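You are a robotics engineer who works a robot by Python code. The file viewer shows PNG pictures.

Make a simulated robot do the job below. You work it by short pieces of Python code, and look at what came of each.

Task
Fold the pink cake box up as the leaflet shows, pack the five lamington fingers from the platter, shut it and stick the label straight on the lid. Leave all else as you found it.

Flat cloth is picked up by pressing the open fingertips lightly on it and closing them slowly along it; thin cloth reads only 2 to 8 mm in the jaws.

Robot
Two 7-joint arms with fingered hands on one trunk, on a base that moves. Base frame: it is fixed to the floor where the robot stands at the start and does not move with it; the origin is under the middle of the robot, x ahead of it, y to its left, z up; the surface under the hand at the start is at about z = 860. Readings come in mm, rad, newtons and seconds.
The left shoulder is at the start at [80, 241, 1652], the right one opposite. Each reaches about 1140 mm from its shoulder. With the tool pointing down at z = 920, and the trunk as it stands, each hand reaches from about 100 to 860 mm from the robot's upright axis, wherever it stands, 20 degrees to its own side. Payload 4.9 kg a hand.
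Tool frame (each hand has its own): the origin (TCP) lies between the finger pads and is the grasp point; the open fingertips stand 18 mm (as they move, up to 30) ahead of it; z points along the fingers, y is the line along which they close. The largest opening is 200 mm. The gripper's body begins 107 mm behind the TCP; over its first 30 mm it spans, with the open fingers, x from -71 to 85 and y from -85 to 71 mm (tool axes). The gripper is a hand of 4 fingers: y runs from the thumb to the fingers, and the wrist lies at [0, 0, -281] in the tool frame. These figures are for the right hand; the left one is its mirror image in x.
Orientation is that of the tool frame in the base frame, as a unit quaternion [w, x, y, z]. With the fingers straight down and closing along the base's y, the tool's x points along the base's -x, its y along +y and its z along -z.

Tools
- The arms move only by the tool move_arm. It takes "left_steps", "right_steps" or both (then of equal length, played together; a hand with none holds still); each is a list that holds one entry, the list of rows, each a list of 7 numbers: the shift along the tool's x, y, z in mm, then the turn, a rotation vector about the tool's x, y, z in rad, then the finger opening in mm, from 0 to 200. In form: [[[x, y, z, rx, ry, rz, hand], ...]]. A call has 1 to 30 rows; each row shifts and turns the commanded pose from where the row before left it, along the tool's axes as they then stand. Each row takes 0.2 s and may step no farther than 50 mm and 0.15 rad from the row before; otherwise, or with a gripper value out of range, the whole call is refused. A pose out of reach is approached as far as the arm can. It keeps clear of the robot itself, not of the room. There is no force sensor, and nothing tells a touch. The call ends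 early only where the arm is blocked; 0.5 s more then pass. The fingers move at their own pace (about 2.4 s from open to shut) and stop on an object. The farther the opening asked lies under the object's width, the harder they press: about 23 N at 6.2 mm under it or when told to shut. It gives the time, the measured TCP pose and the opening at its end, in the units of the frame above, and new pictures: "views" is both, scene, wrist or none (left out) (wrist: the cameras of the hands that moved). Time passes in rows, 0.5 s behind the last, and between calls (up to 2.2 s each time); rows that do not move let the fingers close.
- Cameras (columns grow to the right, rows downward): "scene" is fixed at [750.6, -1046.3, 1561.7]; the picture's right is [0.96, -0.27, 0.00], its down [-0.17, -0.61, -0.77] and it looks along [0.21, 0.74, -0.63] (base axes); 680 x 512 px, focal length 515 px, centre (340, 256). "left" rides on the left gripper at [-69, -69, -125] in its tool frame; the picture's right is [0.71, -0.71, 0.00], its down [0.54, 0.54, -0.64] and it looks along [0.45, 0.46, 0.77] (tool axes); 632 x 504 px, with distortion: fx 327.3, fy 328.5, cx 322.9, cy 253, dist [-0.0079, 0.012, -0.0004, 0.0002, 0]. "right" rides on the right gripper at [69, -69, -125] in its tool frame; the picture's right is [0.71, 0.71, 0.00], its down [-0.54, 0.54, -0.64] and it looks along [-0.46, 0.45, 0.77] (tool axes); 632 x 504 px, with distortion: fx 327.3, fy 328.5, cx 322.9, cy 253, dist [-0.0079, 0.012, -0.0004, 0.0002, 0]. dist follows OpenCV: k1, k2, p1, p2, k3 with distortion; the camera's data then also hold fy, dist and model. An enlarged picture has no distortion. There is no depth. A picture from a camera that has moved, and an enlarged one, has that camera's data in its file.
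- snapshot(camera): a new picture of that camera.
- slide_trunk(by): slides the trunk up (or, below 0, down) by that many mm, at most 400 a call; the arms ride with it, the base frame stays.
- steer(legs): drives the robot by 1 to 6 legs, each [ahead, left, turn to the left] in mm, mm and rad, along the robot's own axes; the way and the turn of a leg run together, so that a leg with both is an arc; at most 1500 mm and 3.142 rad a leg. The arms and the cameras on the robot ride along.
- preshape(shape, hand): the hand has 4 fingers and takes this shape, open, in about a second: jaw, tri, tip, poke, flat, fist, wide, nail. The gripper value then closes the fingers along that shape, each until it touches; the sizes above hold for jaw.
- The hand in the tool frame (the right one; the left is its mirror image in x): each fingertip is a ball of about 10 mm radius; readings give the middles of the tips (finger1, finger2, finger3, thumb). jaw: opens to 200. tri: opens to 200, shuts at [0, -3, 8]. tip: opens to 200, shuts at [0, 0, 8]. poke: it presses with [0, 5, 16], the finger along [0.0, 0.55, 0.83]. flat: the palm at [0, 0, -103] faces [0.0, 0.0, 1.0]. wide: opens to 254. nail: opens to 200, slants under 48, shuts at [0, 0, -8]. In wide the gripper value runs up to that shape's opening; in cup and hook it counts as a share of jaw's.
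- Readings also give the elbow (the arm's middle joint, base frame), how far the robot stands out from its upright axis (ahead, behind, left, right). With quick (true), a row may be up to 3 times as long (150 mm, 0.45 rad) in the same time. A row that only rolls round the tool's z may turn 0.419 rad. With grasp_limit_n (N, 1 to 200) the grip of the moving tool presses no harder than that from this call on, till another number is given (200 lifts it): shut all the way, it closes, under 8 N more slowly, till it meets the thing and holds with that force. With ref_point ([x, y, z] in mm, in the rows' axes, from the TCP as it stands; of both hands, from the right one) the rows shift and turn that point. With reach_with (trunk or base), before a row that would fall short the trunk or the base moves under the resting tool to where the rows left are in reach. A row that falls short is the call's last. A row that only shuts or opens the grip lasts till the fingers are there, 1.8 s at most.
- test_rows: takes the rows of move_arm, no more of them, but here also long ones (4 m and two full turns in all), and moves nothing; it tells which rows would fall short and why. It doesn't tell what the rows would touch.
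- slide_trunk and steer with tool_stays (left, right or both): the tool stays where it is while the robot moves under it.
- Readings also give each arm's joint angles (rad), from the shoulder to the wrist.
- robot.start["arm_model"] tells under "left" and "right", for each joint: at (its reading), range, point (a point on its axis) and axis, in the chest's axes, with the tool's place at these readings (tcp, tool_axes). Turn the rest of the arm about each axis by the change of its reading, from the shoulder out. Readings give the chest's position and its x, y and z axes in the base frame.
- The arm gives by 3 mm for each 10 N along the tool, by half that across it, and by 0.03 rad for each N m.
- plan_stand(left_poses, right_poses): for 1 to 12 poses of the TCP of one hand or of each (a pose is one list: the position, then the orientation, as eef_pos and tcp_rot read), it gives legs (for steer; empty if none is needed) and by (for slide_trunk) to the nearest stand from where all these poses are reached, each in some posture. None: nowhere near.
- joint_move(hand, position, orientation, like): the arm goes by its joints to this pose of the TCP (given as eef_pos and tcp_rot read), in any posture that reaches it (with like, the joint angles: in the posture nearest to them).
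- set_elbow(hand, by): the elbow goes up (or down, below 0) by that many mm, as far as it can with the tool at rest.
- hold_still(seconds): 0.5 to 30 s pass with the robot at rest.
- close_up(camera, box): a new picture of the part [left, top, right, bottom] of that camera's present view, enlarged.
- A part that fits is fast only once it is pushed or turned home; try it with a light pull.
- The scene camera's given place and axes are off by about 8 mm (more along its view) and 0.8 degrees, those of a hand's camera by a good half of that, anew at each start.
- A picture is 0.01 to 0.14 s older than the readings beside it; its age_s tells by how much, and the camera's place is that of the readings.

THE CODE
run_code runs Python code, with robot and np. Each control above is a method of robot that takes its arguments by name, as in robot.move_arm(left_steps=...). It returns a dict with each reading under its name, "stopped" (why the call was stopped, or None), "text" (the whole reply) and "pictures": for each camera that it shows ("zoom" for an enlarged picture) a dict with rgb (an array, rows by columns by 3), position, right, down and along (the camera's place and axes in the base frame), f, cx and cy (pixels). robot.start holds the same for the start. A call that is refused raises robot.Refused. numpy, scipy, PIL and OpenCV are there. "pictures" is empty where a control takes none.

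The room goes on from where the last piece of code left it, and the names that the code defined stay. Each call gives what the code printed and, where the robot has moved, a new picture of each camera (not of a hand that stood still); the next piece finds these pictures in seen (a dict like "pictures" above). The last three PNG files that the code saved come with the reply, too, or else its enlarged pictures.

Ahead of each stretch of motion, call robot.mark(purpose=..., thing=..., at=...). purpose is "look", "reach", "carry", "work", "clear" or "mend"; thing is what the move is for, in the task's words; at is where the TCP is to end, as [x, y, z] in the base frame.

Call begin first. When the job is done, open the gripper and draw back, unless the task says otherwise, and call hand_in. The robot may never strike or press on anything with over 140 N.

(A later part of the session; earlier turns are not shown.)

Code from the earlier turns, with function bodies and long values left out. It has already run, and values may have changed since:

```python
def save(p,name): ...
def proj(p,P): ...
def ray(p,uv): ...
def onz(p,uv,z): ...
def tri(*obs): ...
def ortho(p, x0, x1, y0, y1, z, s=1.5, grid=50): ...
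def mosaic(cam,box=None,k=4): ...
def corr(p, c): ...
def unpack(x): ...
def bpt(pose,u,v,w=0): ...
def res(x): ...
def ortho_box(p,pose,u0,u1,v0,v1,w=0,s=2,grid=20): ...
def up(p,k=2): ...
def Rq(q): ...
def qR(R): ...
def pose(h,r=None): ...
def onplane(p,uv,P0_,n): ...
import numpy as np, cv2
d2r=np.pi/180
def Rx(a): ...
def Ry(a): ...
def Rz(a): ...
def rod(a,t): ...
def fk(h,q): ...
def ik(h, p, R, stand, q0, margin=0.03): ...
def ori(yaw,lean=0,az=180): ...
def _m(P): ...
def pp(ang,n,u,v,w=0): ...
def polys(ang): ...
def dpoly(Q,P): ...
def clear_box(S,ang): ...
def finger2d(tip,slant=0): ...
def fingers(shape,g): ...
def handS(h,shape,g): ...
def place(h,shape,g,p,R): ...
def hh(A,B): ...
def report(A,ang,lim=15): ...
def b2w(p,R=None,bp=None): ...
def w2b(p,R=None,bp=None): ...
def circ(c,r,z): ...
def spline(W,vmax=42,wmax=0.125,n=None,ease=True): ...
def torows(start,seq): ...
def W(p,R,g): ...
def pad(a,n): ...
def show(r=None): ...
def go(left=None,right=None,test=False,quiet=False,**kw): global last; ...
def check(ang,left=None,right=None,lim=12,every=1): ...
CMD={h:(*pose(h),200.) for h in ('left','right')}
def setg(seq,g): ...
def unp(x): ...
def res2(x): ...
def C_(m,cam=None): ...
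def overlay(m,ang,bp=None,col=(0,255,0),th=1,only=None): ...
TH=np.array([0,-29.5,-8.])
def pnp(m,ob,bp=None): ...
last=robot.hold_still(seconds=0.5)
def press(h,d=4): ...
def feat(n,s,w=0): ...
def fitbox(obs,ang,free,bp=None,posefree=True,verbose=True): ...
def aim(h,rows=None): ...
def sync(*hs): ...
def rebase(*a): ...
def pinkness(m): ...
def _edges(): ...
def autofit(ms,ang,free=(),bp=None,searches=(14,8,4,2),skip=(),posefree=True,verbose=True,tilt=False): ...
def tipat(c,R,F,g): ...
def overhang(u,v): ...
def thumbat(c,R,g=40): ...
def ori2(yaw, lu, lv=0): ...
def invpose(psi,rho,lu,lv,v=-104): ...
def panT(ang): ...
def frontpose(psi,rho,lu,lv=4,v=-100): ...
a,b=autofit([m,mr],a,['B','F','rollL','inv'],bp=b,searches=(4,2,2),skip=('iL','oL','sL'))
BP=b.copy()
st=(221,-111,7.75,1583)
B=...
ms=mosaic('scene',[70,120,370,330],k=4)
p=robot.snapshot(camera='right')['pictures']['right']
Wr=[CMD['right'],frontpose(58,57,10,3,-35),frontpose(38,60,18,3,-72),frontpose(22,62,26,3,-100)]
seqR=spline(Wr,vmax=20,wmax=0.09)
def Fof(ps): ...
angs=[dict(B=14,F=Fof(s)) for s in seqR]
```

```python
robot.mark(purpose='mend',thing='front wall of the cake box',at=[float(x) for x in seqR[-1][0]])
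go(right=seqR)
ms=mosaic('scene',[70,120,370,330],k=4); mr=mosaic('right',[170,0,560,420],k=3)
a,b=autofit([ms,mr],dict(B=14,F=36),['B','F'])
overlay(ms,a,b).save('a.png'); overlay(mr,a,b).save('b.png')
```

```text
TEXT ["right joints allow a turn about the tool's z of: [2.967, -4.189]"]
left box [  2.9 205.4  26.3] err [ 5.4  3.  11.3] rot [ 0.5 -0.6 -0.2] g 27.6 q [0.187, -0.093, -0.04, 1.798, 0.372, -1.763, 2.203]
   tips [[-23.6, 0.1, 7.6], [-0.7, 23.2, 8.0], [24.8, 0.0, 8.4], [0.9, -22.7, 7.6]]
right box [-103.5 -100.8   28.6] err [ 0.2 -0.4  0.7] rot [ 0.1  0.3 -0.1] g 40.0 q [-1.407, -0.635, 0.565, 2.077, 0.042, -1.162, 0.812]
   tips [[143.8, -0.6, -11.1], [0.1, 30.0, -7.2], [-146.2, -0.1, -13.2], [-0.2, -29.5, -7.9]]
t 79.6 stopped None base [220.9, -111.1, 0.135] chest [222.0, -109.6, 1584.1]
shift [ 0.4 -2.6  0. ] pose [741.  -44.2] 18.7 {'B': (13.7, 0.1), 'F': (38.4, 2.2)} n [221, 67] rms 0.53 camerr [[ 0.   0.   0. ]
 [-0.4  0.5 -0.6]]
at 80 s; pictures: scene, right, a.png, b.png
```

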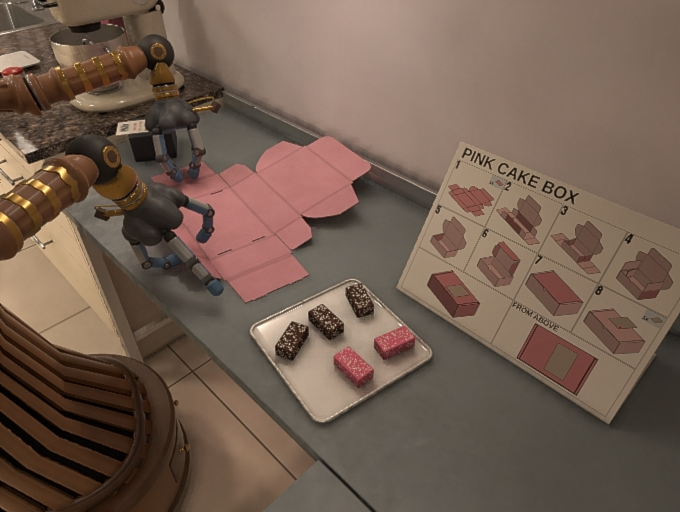

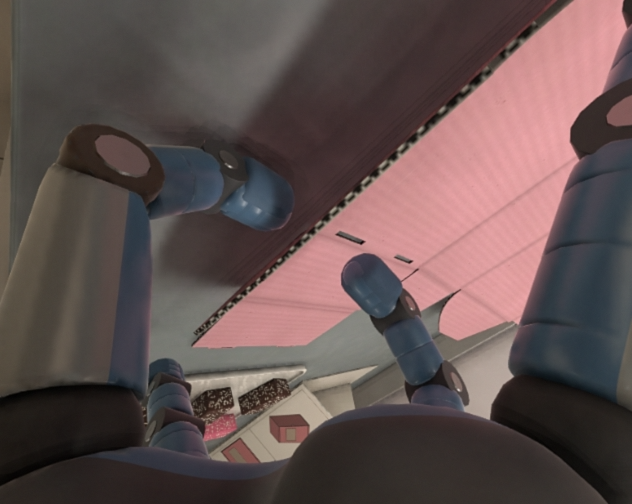

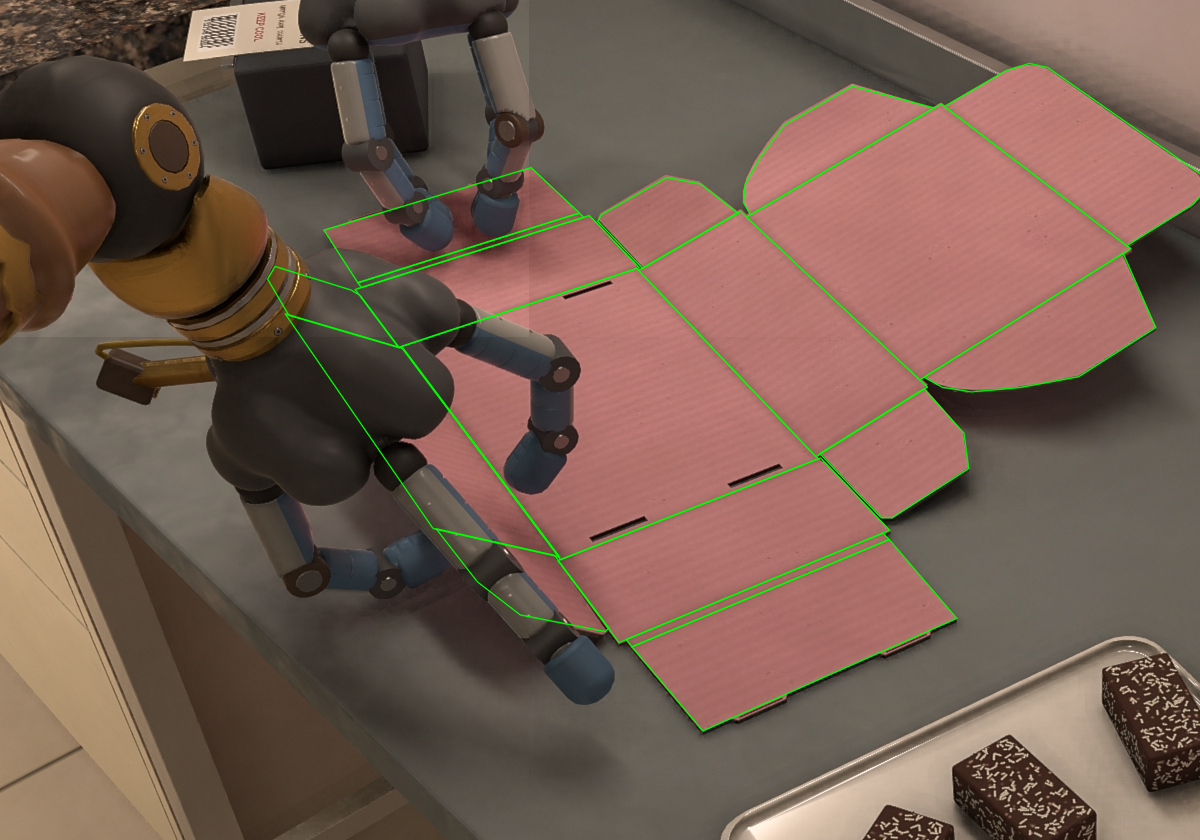

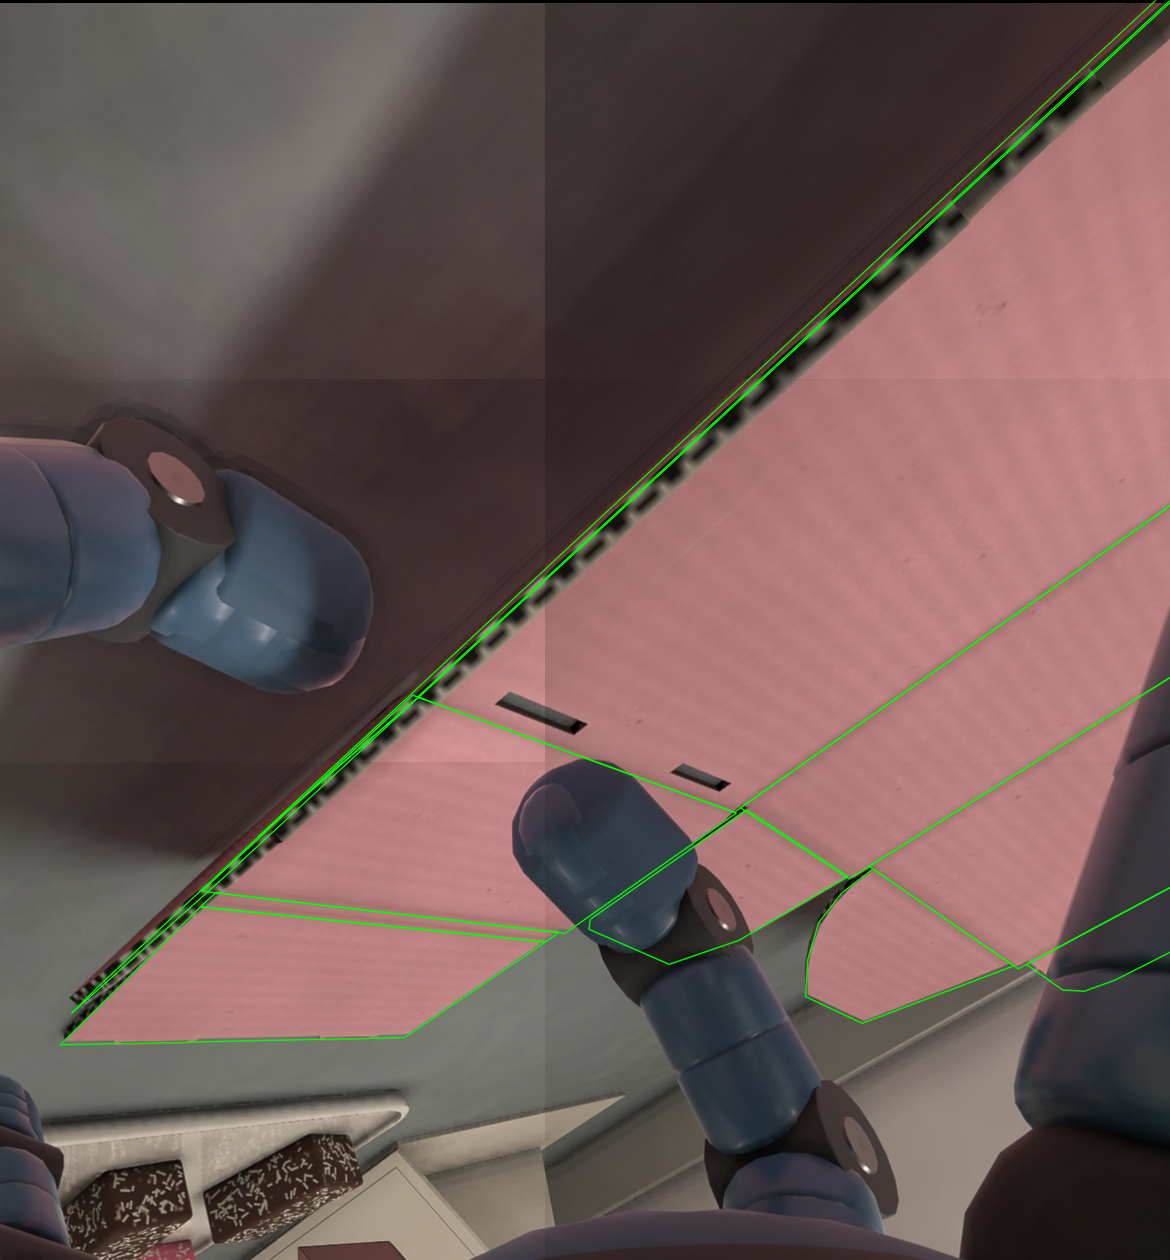

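```python
BP[:]=b; ANG=dict(B=13.7,F=40)
pL,RL=w2b(CMD['left'][0],CMD['left'][1]); print(pL)
RH=ori(65,30,20); hp=np.array([56,-15,29.])
Wl=[CMD['left'],W(pL+[0,0,32],RL,28),W([25,130,75],ori(105,15,60),28),W([56,10,68],RH,28),W(hp+[0,0,14],RH,28)]
seqL=spline(Wl,vmax=42,wmax=0.125)+[W(hp+[0,0,3],RH,28),W(hp+[0,0,-4],RH,28),W(hp+[0,0,-8],RH,28)]
check(ANG,left=seqL,lim=8)
go(left=seqL,test=True)
Wr=[CMD['right'],frontpose(45,61,16,0,-100),frontpose(80,61,8,0,-100),frontpose(120,62,8,0,-100),frontpose(145,60,8,0,-100),frontpose(156,58,8,0,-100)]
seqR=spline(Wr,vmax=16,wmax=0.09)
angs=[dict(B=14,F=max(40,Fof(s))) for s in seqR]; print([round(a['F']) for a in angs])
n=len(seqR)
for s_,a_ in zip(seqR,angs):
    A=place('left','jaw',28,hp,RH); B=place('right','nail',40,*w2b(s_[0],s_[1]))
    S,N=B; keep=[i for i,x in enumerate(N) if x not in('tip4',)]
    print(round(a_['F']),hh(A,B),report((S[keep],[N[i] for i in keep]),a_,8),{k:v for k,v in report(A,a_,12).items() if k not in('base','table','B')})
```

```text
[ -2.6 206.8  15. ]
13 hh (99.4, 'f4_1', 'f2_1') L {'base': (6.1, 'tip1'), 'B': (6.6, 'tip1')} R {'F': (4.4, 'tip1'), 'table': (7.9, 'f4_2')}
14 hh (100.4, 'f4_1', 'f2_1') L {'base': (-0.9, 'tip1'), 'B': (-0.1, 'tip1'), 'table': (1.1, 'tip1')} R {'F': (4.4, 'tip1'), 'table': (7.9, 'f4_2')}
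15 hh (100.8, 'f4_1', 'f2_1') L {'base': (-4.9, 'tip1'), 'B': (-3.7, 'tip1'), 'table': (-2.9, 'tip1')} R {'F': (4.4, 'tip1'), 'table': (7.9, 'f4_2')}
every row is in reach
left fingertips at the last pose, as now bent (base frame): [[816.0, -47.0, 868.0], [797.0, -21.0, 867.0], [773.0, -39.0, 884.0], [794.0, -64.0, 884.0]]
[40, 45, 56, 69, 84, 97, 111, 124, 136, 150, 161, 167]
40 (96.0, 'f4_1', 'f2_1') {'F': (7.2, 'tip1')} {}
45 (87.5, 'f4_1', 'f2_1') {'F': (5.5, 'f4_2')} {}
56 (76.3, 'f4_1', 'f2_1') {'F': (6.2, 'f4_2')} {}
69 (65.1, 'f4_1', 'f2_1') {'F': (6.3, 'f1_2')} {}
84 (52.2, 'f4_1', 'f2_1') {'F': (4.2, 'f1_2')} {}
97 (41.4, 'f4_1', 'f2_1') {'F': (1.3, 'f1_2')} {}
111 (32.3, 'f4_1', 'f2_1') {'F': (-1.7, 'f1_2')} {}
124 (25.8, 'f4_1', 'f2_1') {'F': (-0.9, 'tip1')} {}
136 (22.4, 'f4_1', 'f2_1') {'F': (1.6, 'tip1')} {}
150 (15.9, 'f3_1', 'f1_1') {'F': (3.2, 'tip1')} {}
161 (12.9, 'f3_1', 'f1_1') {'F': (2.8, 'f4_2')} {}
167 (13.3, 'f3_1', 'f1_1') {'F': (1.8, 'f4_2'), 'eFR': (7.8, 'f4_2')} {}
at 80 s; pictures: scene
```

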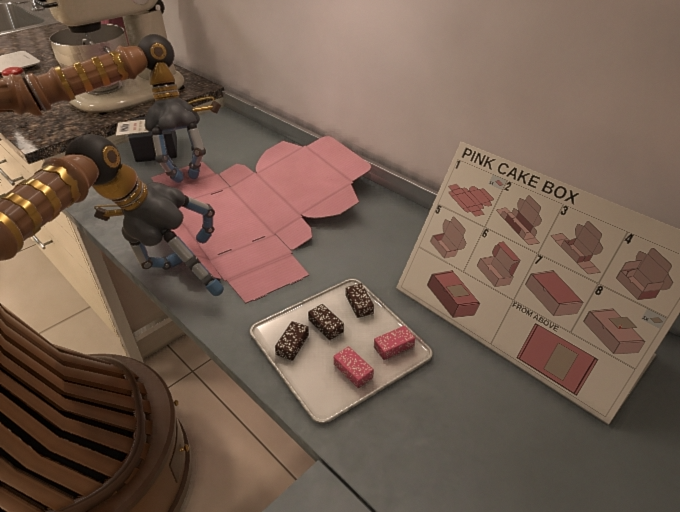

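```python
Wr=[CMD['right'],frontpose(45,61,16,0,-104),frontpose(80,62,6,0,-106),frontpose(105,65,4,0,-106),frontpose(125,64,6,0,-106),frontpose(145,62,8,0,-106),frontpose(156,60,8,0,-106)]
seqR=spline(Wr,vmax=16,wmax=0.09)
angs=[dict(B=14,F=max(40,Fof(s))) for s in seqR]
Bs=[place('right','nail',40,*w2b(s_[0],s_[1])) for s_ in seqR]
for B,a_ in zip(Bs,angs):
    S,N=B; keep=[i for i,x in enumerate(N) if x not in('tip4',)]
    print(round(a_['F']),report((S[keep],[N[i] for i in keep]),a_,8))
res=[]
qL=np.array(last['left_joint angles']); st=(220.9,-111.1,0.135/d2r,1584)
for lean in (25,32,40,48):
  for az in (0,20,40,60,80):
    for dy in (45,0):
      R=ori(az+dy,lean,az); S0,N0=place('left','jaw',28,np.zeros(3),R)
      tips=[i for i,x in enumerate(N0) if x.startswith('tip')]; zmin=S0[tips,2].min(); low=S0[[i for i in tips if S0[i,2]<zmin+2],:2].mean(0)
      for u in (20,30,40,48):
        for v in (-30,0,30,60,75,90):
            p=np.r_[np.array([u,v])-low,12.3-zmin]; S=S0.copy(); S[:,:3]+=p
            c=min(hh((S,N0),B)[0] for B in Bs[-5:])
            if c<6: continue
            cw=min(min(v_[0] for k,v_ in clear_box(S,a_).items() if k in('F','eFL','B','lid','eBL','flL')) for a_ in angs[-1:])
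            if cw>3: res.append((min(76-u,118-v),round(c,1),cw,lean,az,dy,u,v,np.round(p,1)))
res.sort(key=lambda r:-(r[0]+min(r[1],15)))
for r in res[:25]:
    P,Q=b2w(r[-1],ori(r[4]+r[5],r[3],r[4])); q,e,_=ik('left',P,Q,st,qL); print(r,round(e,1),np.round(q,2))
```

```text
40 {'F': (7.3, 'tip1')}
45 {'F': (5.6, 'f4_2')}
56 {'F': (6.2, 'f4_2')}
69 {'F': (6.3, 'f1_2')}
85 {'F': (4.5, 'f1_2')}
98 {'F': (2.0, 'f1_2')}
111 {'F': (1.4, 'f1_2')}
123 {'F': (2.7, 'tip1')}
136 {'F': (2.9, 'tip1'), 'eFR': (7.9, 'f4_2')}
149 {'F': (4.4, 'f4_2'), 'eFR': (6.4, 'f4_2')}
161 {'F': (2.8, 'f4_2'), 'eFR': (5.0, 'f4_2')}
167 {'F': (1.9, 'f4_2'), 'eFR': (4.2, 'f4_2')}
(36, 10.7, 15.2, 48, 0, 45, 40, -30, array([ 34.6, -30. ,  30.3])) 15.0 [-0.3  0.9 -0.3  0.2  0.6 -1.8  1.3]
(36, 7.1, 12.5, 48, 40, 45, 40, 75, array([35.9, 71.5, 30.3])) 0.0 [ 0.   0.4 -0.1  1.1  0.7 -1.9  1.8]
(28, 15.1, 8.0, 25, 20, 0, 48, 90, array([30.7, 83.7, 29.7])) 0.0 [ 0.1  0.3 -0.4  1.4  0.4 -1.9  0.9]
(28, 15.1, 14.9, 32, 0, 45, 48, 90, array([37.8, 90. , 28.1])) 0.0 [ 0.2  0.4 -0.6  1.1  0.5 -2.   1.4]
(28, 16.3, 13.8, 32, 20, 0, 48, 90, array([32.9, 84.5, 31.8])) 0.0 [ 0.1  0.3 -0.3  1.2  0.5 -2.   0.8]
(28, 15.5, 7.4, 32, 60, 45, 48, 90, array([42.9, 81.2, 28.1])) 0.0 [ 0.1  0.1 -0.1  1.5  0.6 -1.8  2.1]
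(28, 16.1, 17.9, 40, 0, 45, 48, 90, array([40.1, 90. , 29.3])) 0.0 [ 0.1  0.6 -0.6  0.9  0.7 -2.   1.4]
(28, 18.0, 15.3, 40, 20, 0, 48, 90, array([35.6, 85.5, 33.9])) 0.0 [ 0.1  0.4 -0.4  1.1  0.7 -2.   0.8]
(28, 17.3, 10.2, 40, 40, 45, 48, 90, array([42. , 84.9, 29.3])) 0.0 [ 0.1  0.3 -0.1  1.2  0.6 -1.9  1.8]
(28, 16.4, 12.3, 40, 60, 45, 40, 90, array([36.1, 83.2, 29.3])) 0.0 [ 0.1  0.1 -0.1  1.4  0.7 -1.8  2.1]
(28, 18.2, 7.4, 40, 60, 45, 48, 90, array([44.1, 83.2, 29.3])) 0.0 [ 0.1  0.2 -0.1  1.4  0.7 -1.8  2.1]
(28, 17.9, 15.4, 40, 80, 0, 48, 90, array([45.7, 77. , 33.9])) 0.0 [ 0.1  0.  -0.1  1.6  0.7 -1.6  1.6]
(28, 17.9, 13.3, 48, 0, 45, 48, 90, array([42.6, 90. , 30.3])) 0.0 [-0.   0.7 -0.4  0.6  0.6 -2.   1.2]
(28, 15.7, 6.1, 48, 0, 0, 48, 90, array([37.9, 90. , 35.5])) 0.0 [ 0.1  0.7 -0.6  0.6  0.8 -2.   0.5]
(28, 16.5, 11.0, 48, 20, 45, 48, 90, array([42.9, 88.1, 30.3])) 0.0 [ 0.1  0.5 -0.3  0.8  0.7 -2.   1.5]
(28, 20.0, 7.0, 48, 20, 0, 48, 90, array([38.5, 86.5, 35.5])) 0.0 [ 0.1  0.5 -0.4  0.8  0.8 -2.   0.8]
(28, 20.8, 10.2, 48, 40, 45, 48, 90, array([43.9, 86.5, 30.3])) 0.0 [ 0.1  0.4 -0.1  1.1  0.7 -1.9  1.8]
(28, 15.5, 9.4, 48, 40, 0, 48, 90, array([40.3, 83.5, 35.5])) 0.0 [ 0.1  0.4 -0.2  1.1  0.7 -1.9  1. ]
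(28, 19.7, 13.7, 48, 60, 45, 40, 90, array([37.3, 85.3, 30.3])) 0.0 [ 0.1  0.2 -0.   1.3  0.8 -1.8  2. ]
(28, 21.8, 7.4, 48, 60, 45, 48, 90, array([45.3, 85.3, 30.3])) 0.0 [ 0.1  0.2 -0.   1.3  0.8 -1.8  2. ]
(28, 15.4, 13.1, 48, 60, 0, 48, 90, array([42.9, 81.2, 35.5])) 0.0 [ 0.1  0.2 -0.1  1.3  0.8 -1.8  1.2]
(28, 16.8, 6.0, 48, 80, 45, 48, 90, array([47.1, 84.7, 30.3])) 0.0 [ 0.1  0.1 -0.   1.5  0.8 -1.6  2.3]
(28, 15.1, 10.3, 48, 80, 0, 40, 90, array([38.2, 80. , 35.5])) 0.0 [ 0.2  0.  -0.1  1.5  0.8 -1.6  1.5]
(28, 21.0, 16.9, 48, 80, 0, 48, 90, array([46.2, 80. , 35.5])) 0.0 [ 0.2  0.1 -0.1  1.5  0.8 -1.6  1.5]
(28, 14.9, 11.4, 25, 0, 45, 48, 90, array([36. , 90. , 26.7])) 0.0 [ 0.   0.3 -0.4  1.3  0.3 -2.   1.3]
at 80 s; pictures: none, as the robot has not moved
```

```python
RH=ori(105,40,60); hp=np.array([36.1,80,29.3])
Wl=[CMD['left'],W(pL+[0,0,30],RL,28),W([20,150,62],ori(117,31,70),28),W(hp+[0,4,20],RH,28)]
seqL=spline(Wl,vmax=40,wmax=0.125)+[W(hp+[0,0,5],RH,28),W(hp+[0,0,-3],RH,28),W(hp+[0,0,-9],RH,28)]
check(ANG,left=seqL,lim=8)
robot.mark(purpose='reach',thing='base of the cake box (hold it down)',at=[float(x) for x in seqL[-1][0]])
go(left=seqL)
ms=mosaic('scene',[70,120,370,330],k=4); mr=mosaic('right',[170,0,560,420],k=3)
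a,b=autofit([ms,mr],dict(B=14,F=40),['B','F'])
overlay(ms,a,b).save('a.png')
```

```text
0 hh (148.0, 'f3_1', 'tip1') L {'iL': (7.7, 'tip1')} R {'F': (4.4, 'tip1'), 'table': (7.9, 'f4_2')}
7 hh (103.2, 'tip3', 'tip1') L {'base': (6.8, 'tip1')} R {'F': (4.4, 'tip1'), 'table': (7.9, 'f4_2')}
8 hh (104.0, 'tip3', 'tip1') L {'base': (-1.2, 'tip1'), 'table': (0.8, 'tip1')} R {'F': (4.4, 'tip1'), 'table': (7.9, 'f4_2')}
9 hh (104.9, 'tip3', 'tip1') L {'base': (-7.2, 'tip1'), 'table': (-5.2, 'tip1')} R {'F': (4.4, 'tip1'), 'table': (7.9, 'f4_2')}
TEXT ["left joints allow a turn about the tool's z of: [5.061, -0.873]"]
left box [37.5 81.9 24.8] err [0.7 2.2 4.5] rot [ 0.1 -0.1 -0. ] g 27.9 q [0.108, 0.159, -0.11, 1.403, 0.682, -1.773, 2.084]
   tips [[-20.2, -3.0, 5.8], [3.9, 20.3, 6.1], [24.8, 0.0, 8.4], [0.9, -22.7, 7.6]]
right box [-104.   -99.2   28.5] err [-0.2 -1.7  0.6] rot [-0.1 -0.1 -0.2] g 39.8 q [-1.403, -0.637, 0.557, 2.077, 0.03, -1.155, 0.817]
   tips [[143.8, -0.6, -11.1], [0.1, 30.0, -7.2], [-146.2, -0.1, -13.2], [-0.2, -29.5, -7.9]]
t 82.3 stopped None base [220.9, -111.1, 0.135] chest [222.0, -107.3, 1584.4]
shift [-0.  -0.4  0. ] pose [740.9 -44.6] 18.72 {'B': (13.7, 0.1), 'F': (54.7, 0.4)} n [205, 88] rms 0.53 camerr [[-0.   0.   0. ]
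 [ 0.6  0.2  1.8]]
at 82 s; pictures: scene, left, a.png
```

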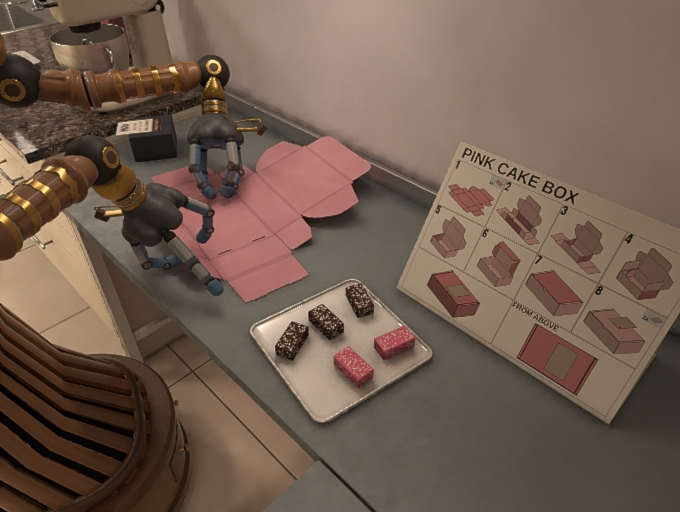

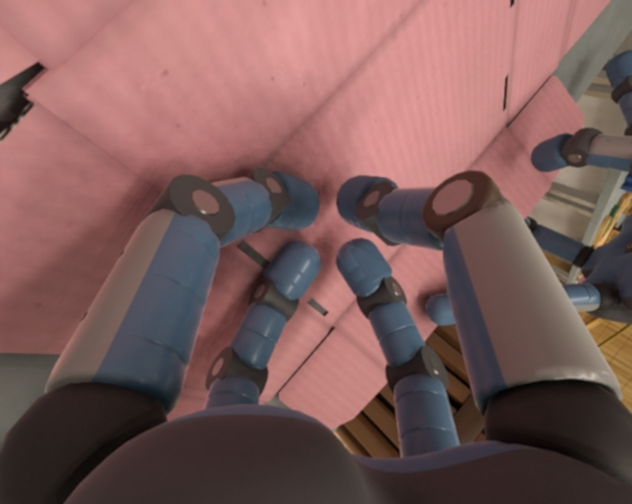

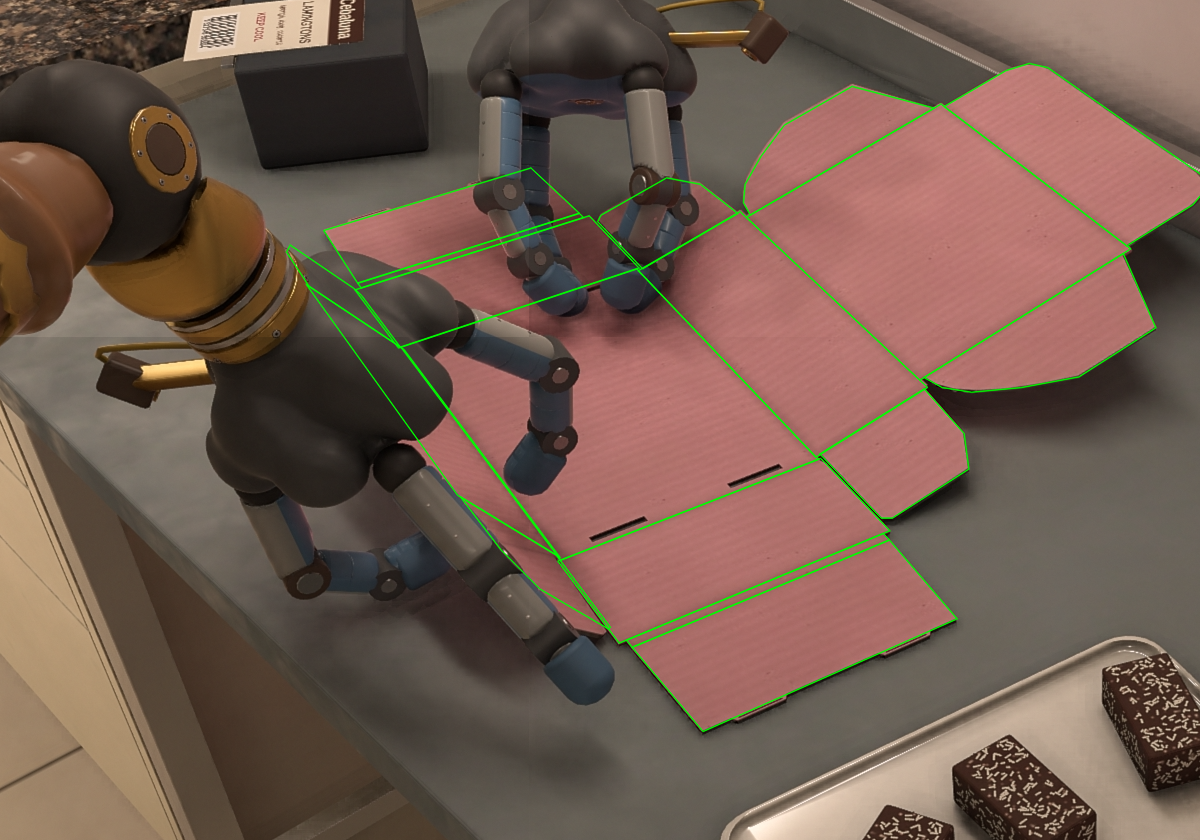

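```python
BP[:]=b
Wr=[CMD['right'],frontpose(45,61,16,0,-104),frontpose(80,62,6,0,-106),frontpose(105,64,4,0,-106),frontpose(125,63,6,0,-106),frontpose(145,61,8,0,-106),frontpose(156,60,8,0,-106)]
seqR=spline(Wr,vmax=15,wmax=0.09)
robot.mark(purpose='work',thing='front wall of the cake box',at=[float(x) for x in seqR[-1][0]])
go(right=seqR,left=[W(hp+[0,0,-10],RH,28)])
ms=mosaic('scene',[70,120,370,330],k=4)
a,b=autofit([ms],dict(B=14,F=165),['B','F'])
overlay(ms,a,b).save('a.png')
```

```text
TEXT ["left joints allow a turn about the tool's z of: [5.061, -0.873]", "right joints allow a turn about the tool's z of: [2.793, -3.316]"]
left box [38.9 82.1 28.4] err [2.  2.8 9.1] rot [-0.  -0.9  0.1] g 28.3 q [0.106, 0.159, -0.11, 1.412, 0.686, -1.772, 2.086]
   tips [[-23.7, 0.2, 7.7], [-2.4, 24.0, 7.3], [24.8, 0.0, 8.4], [0.9, -22.7, 7.6]]
right box [   1.8 -106.2   27.7] err [-6.8 -2.5  8.2] rot [ 0.5  0.8 -0. ] g 43.6 q [-1.569, -0.044, 1.267, 1.763, 0.037, -1.621, 0.12]
   tips [[144.8, 0.6, -12.8], [0.1, 30.0, -7.2], [-146.2, -0.1, -13.2], [0.5, -25.9, -14.4]]
t 85.4 stopped None base [220.7, -111.2, 0.133] chest [218.4, -108.5, 1582.9]
shift [12.6 -0.8  5.5] pose [753.5 -45.5] 24.2 {'B': (13.9, 0.1), 'F': (115.8, 1.6)} n [189] rms 0.53 camerr [[-0.  0.  0.]]
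at 85 s; pictures: scene, right, left, a.png
```

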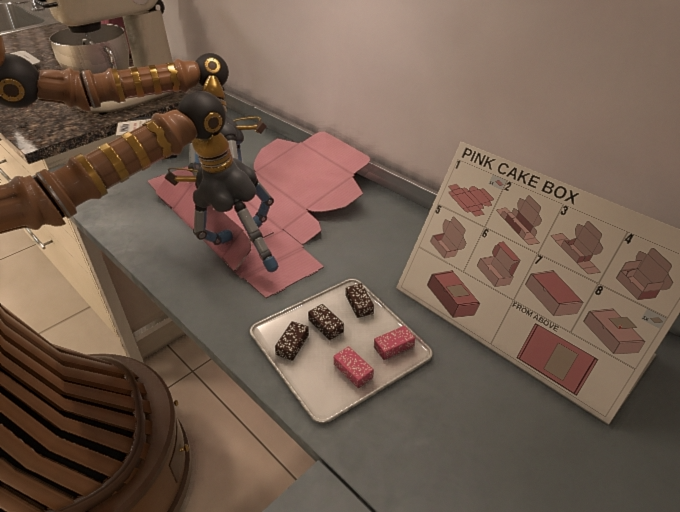

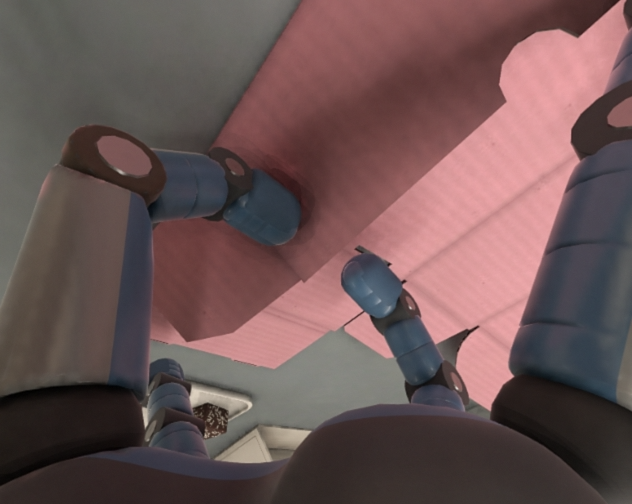

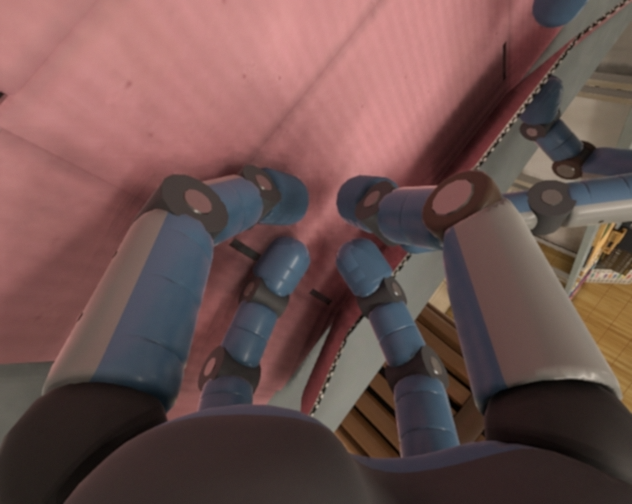

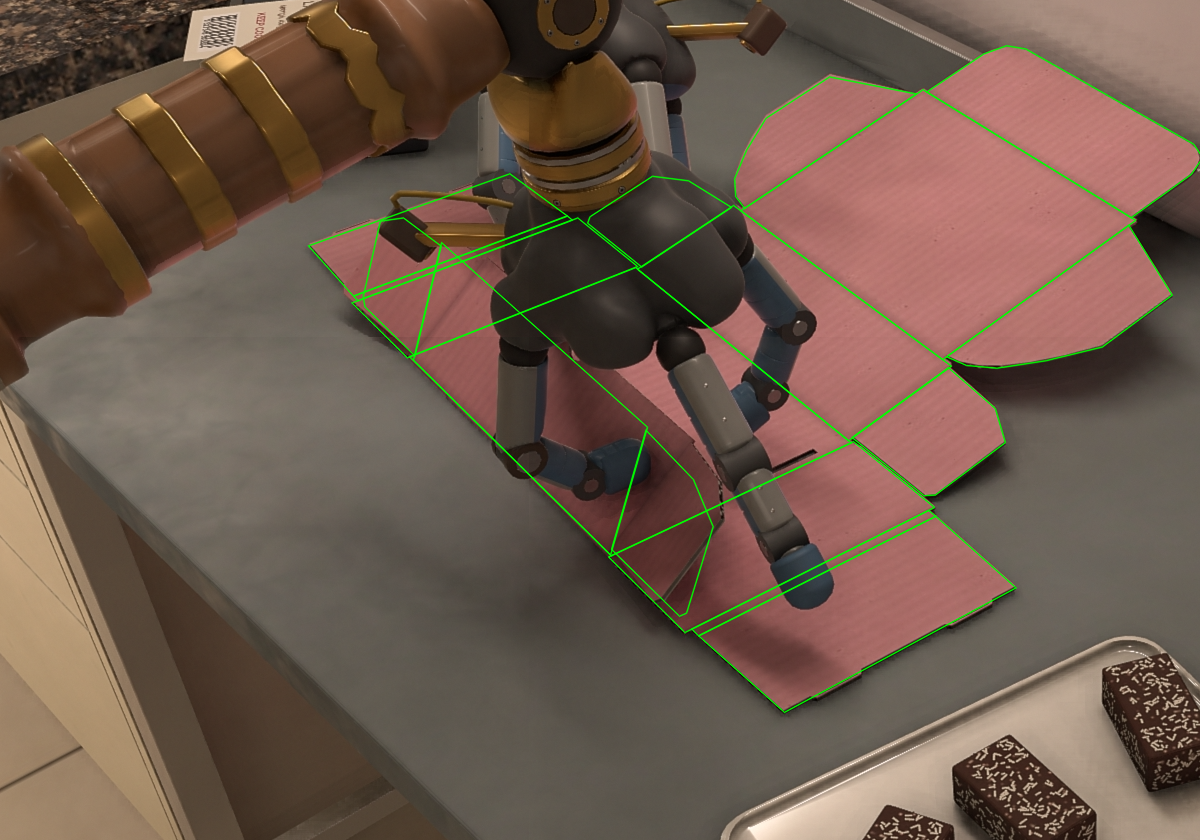

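```python
BP[:]=b
mr=mosaic('right',[120,0,632,400],k=2); ml=mosaic('left',[250,0,632,450],k=2)
a,b=autofit([ms,mr,ml],dict(B=14,F=135,eFR=0),['B','F','eFR','eFL'],searches=(8,4,2))
overlay(mr,a,b).save('a.png'); overlay(ml,a,b).save('b.png'); overlay(ms,a,b).crop((400,250,1000,750)).resize((1200,1000)).save('c.png')
p,R=pose('right'); print(w2b(p+R@np.array(last['right_fingertips'][3]),bp=b))
```

```text
shift [-0.3 -0.1 -0. ] pose [753.2 -45.6] 24.15 {'B': (13.9, 0.1), 'F': (142.5, 0.2), 'eFR': (-15.9, 0.4), 'eFL': (-14.9, 0.6)} n [191, 38, 66] rms 0.42 camerr [[ 0.  -0.   0. ]
 [-1.  -0.2  0.7]
 [ 0.3  0.4 -0.2]]
[-46.5 -97.   38.7]
at 85 s; pictures: a.png, b.png, c.png
```

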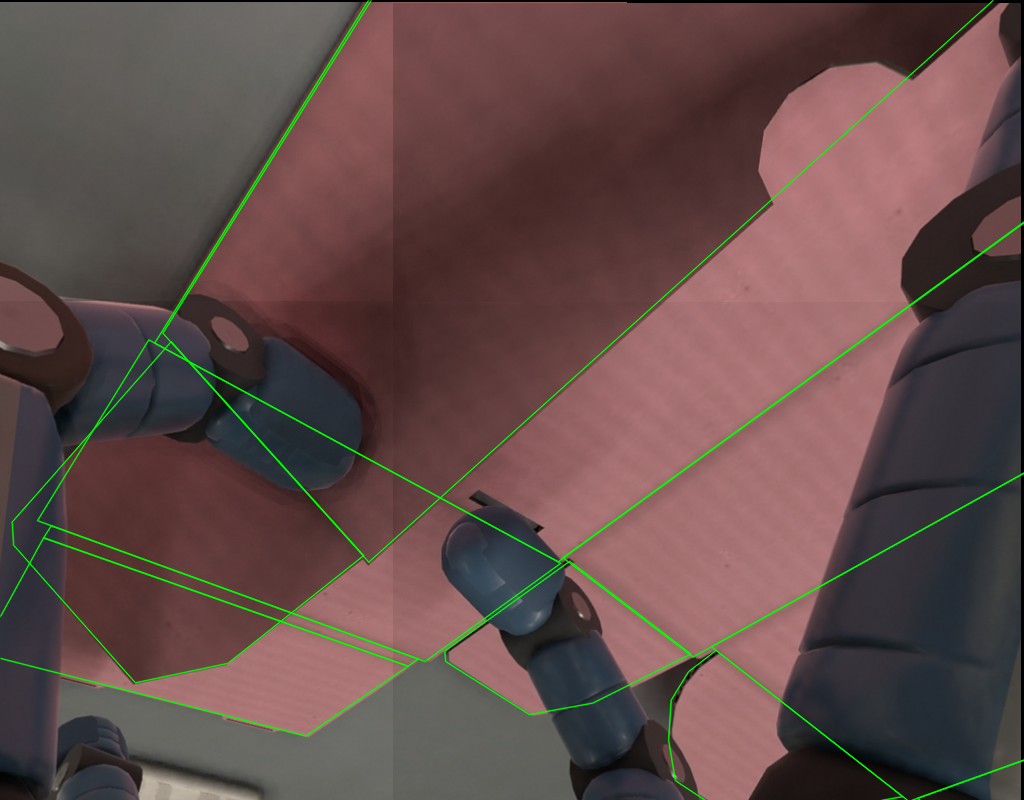

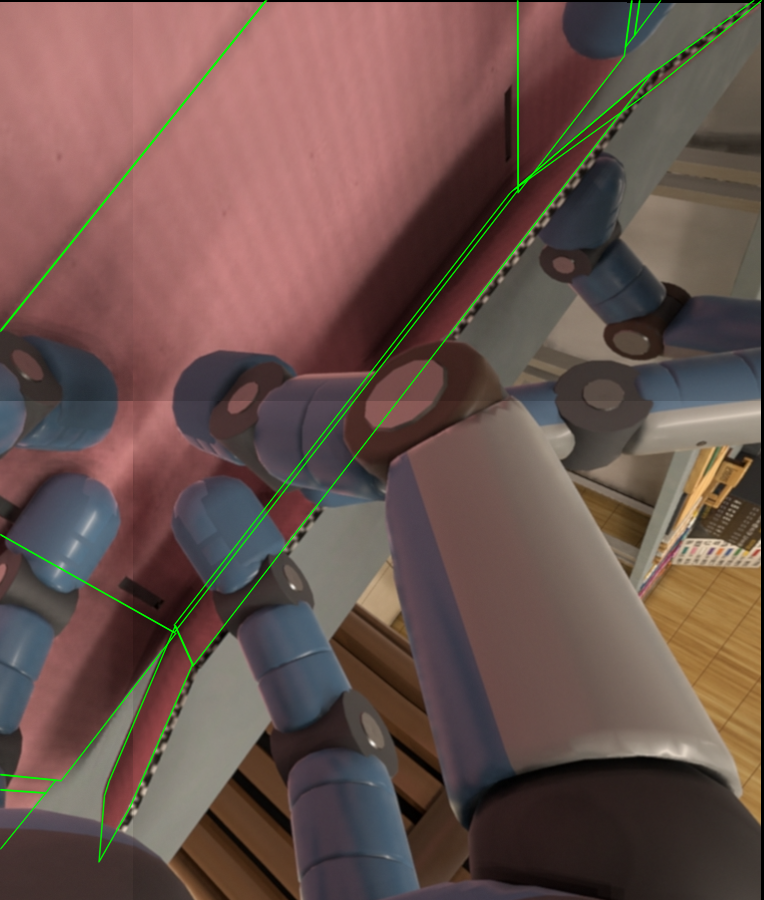

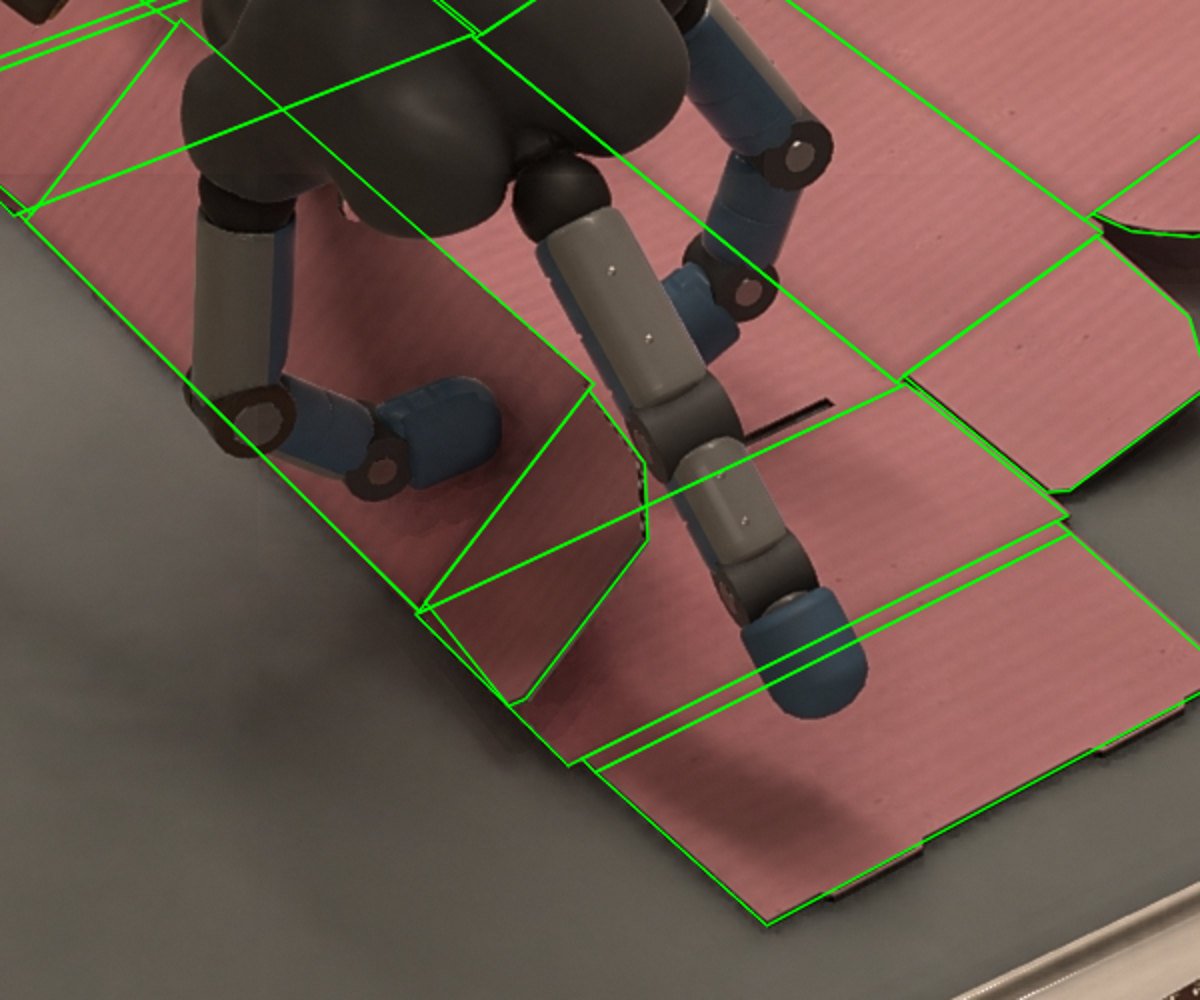

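```python
BP[:]=b
last=robot.hold_still(seconds=2)
Wr=[CMD['right'],frontpose(128,52,8,0,-100),frontpose(100,58,5,0,-102),frontpose(75,60,8,0,-104),frontpose(48,62,16,0,-108)]
seqR=spline(Wr,vmax=22,wmax=0.09)
robot.mark(purpose='clear',thing='front wall of the cake box',at=[float(x) for x in seqR[-1][0]])
go(right=seqR)
ms=mosaic('scene',[70,120,370,330],k=4); mr=mosaic('right',[120,0,632,400],k=2); ml=mosaic('left',[250,0,632,450],k=2)
save(ms,'a.png')
```

```text
TEXT ["right joints allow a turn about the tool's z of: [2.967, -3.84]"]
left box [37.5 82.6 27.4] err [4.2 2.3 8.1] rot [ 0.3 -0.8 -0.1] g 27.8 q [0.106, 0.161, -0.11, 1.415, 0.684, -1.775, 2.087]
   tips [[-22.6, 0.9, 8.1], [0.5, 23.7, 8.3], [24.8, 0.0, 8.4], [0.9, -22.7, 7.6]]
right box [ -86.5 -109.6   46.5] err [ 1.1 -1.3  1. ] rot [ 0.1  0.1 -0.1] g 39.7 q [-1.379, -0.45, 0.796, 2.026, 0.215, -1.435, 0.396]
   tips [[146.3, 0.2, -13.0], [0.1, 30.0, -7.2], [-146.2, -0.1, -13.2], [0.5, -30.4, -8.0]]
t 89.3 stopped None base [220.9, -111.1, 0.135] chest [223.0, -108.9, 1581.4]
at 89 s; pictures: scene, right, a.png
```

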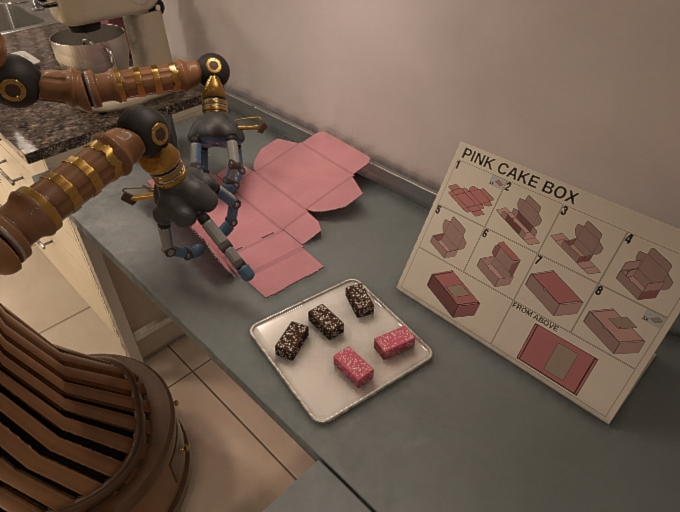

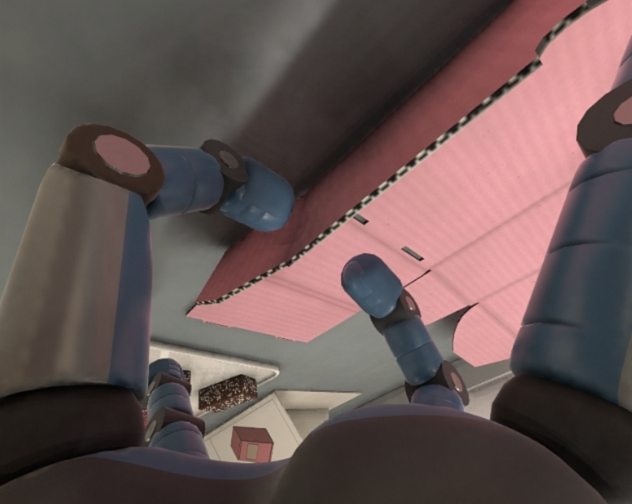

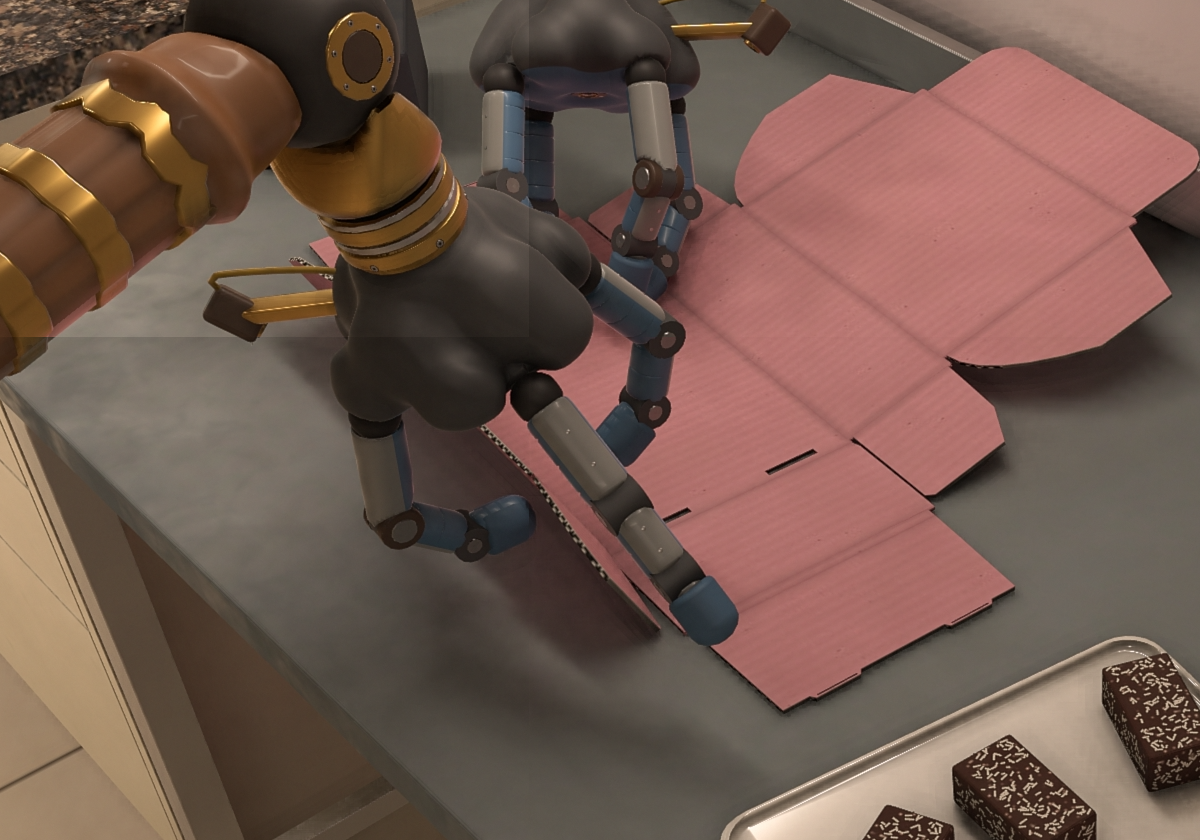

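```python
for F0 in (66,76):
    a,b=autofit([ms,mr,ml],dict(B=14,F=F0,eFR=-3,eFL=-3),['B','F','eFR','eFL'],searches=(10,6,4,2))
overlay(mr,a,b).save('a.png'); overlay(ml,a,b).save('b.png'); overlay(ms,a,b).save('c.png')
```

```text
shift [0.3 0.4 0.1] pose [753.5 -45.1] 24.26 {'B': (13.8, 0.1), 'F': (65.4, 0.4), 'eFR': (-7.8, 0.4), 'eFL': (-7.0, 2.5)} n [184, 90, 43] rms 0.47 camerr [[-0.   0.   0. ]
 [-1.1 -0.   0.8]
 [-0.  -0.1 -0.7]]
shift [0.2 0.  0.2] pose [753.4 -45.5] 24.32 {'B': (13.8, 0.1), 'F': (79.9, 0.5), 'eFR': (-10.4, 0.7), 'eFL': (-6.4, 0.8)} n [185, 59, 30] rms 0.52 camerr [[-0.   0.   0. ]
 [-0.8 -0.3  0.5]
 [-0.   0.7 -1.8]]
at 89 s; pictures: a.png, b.png, c.png
```

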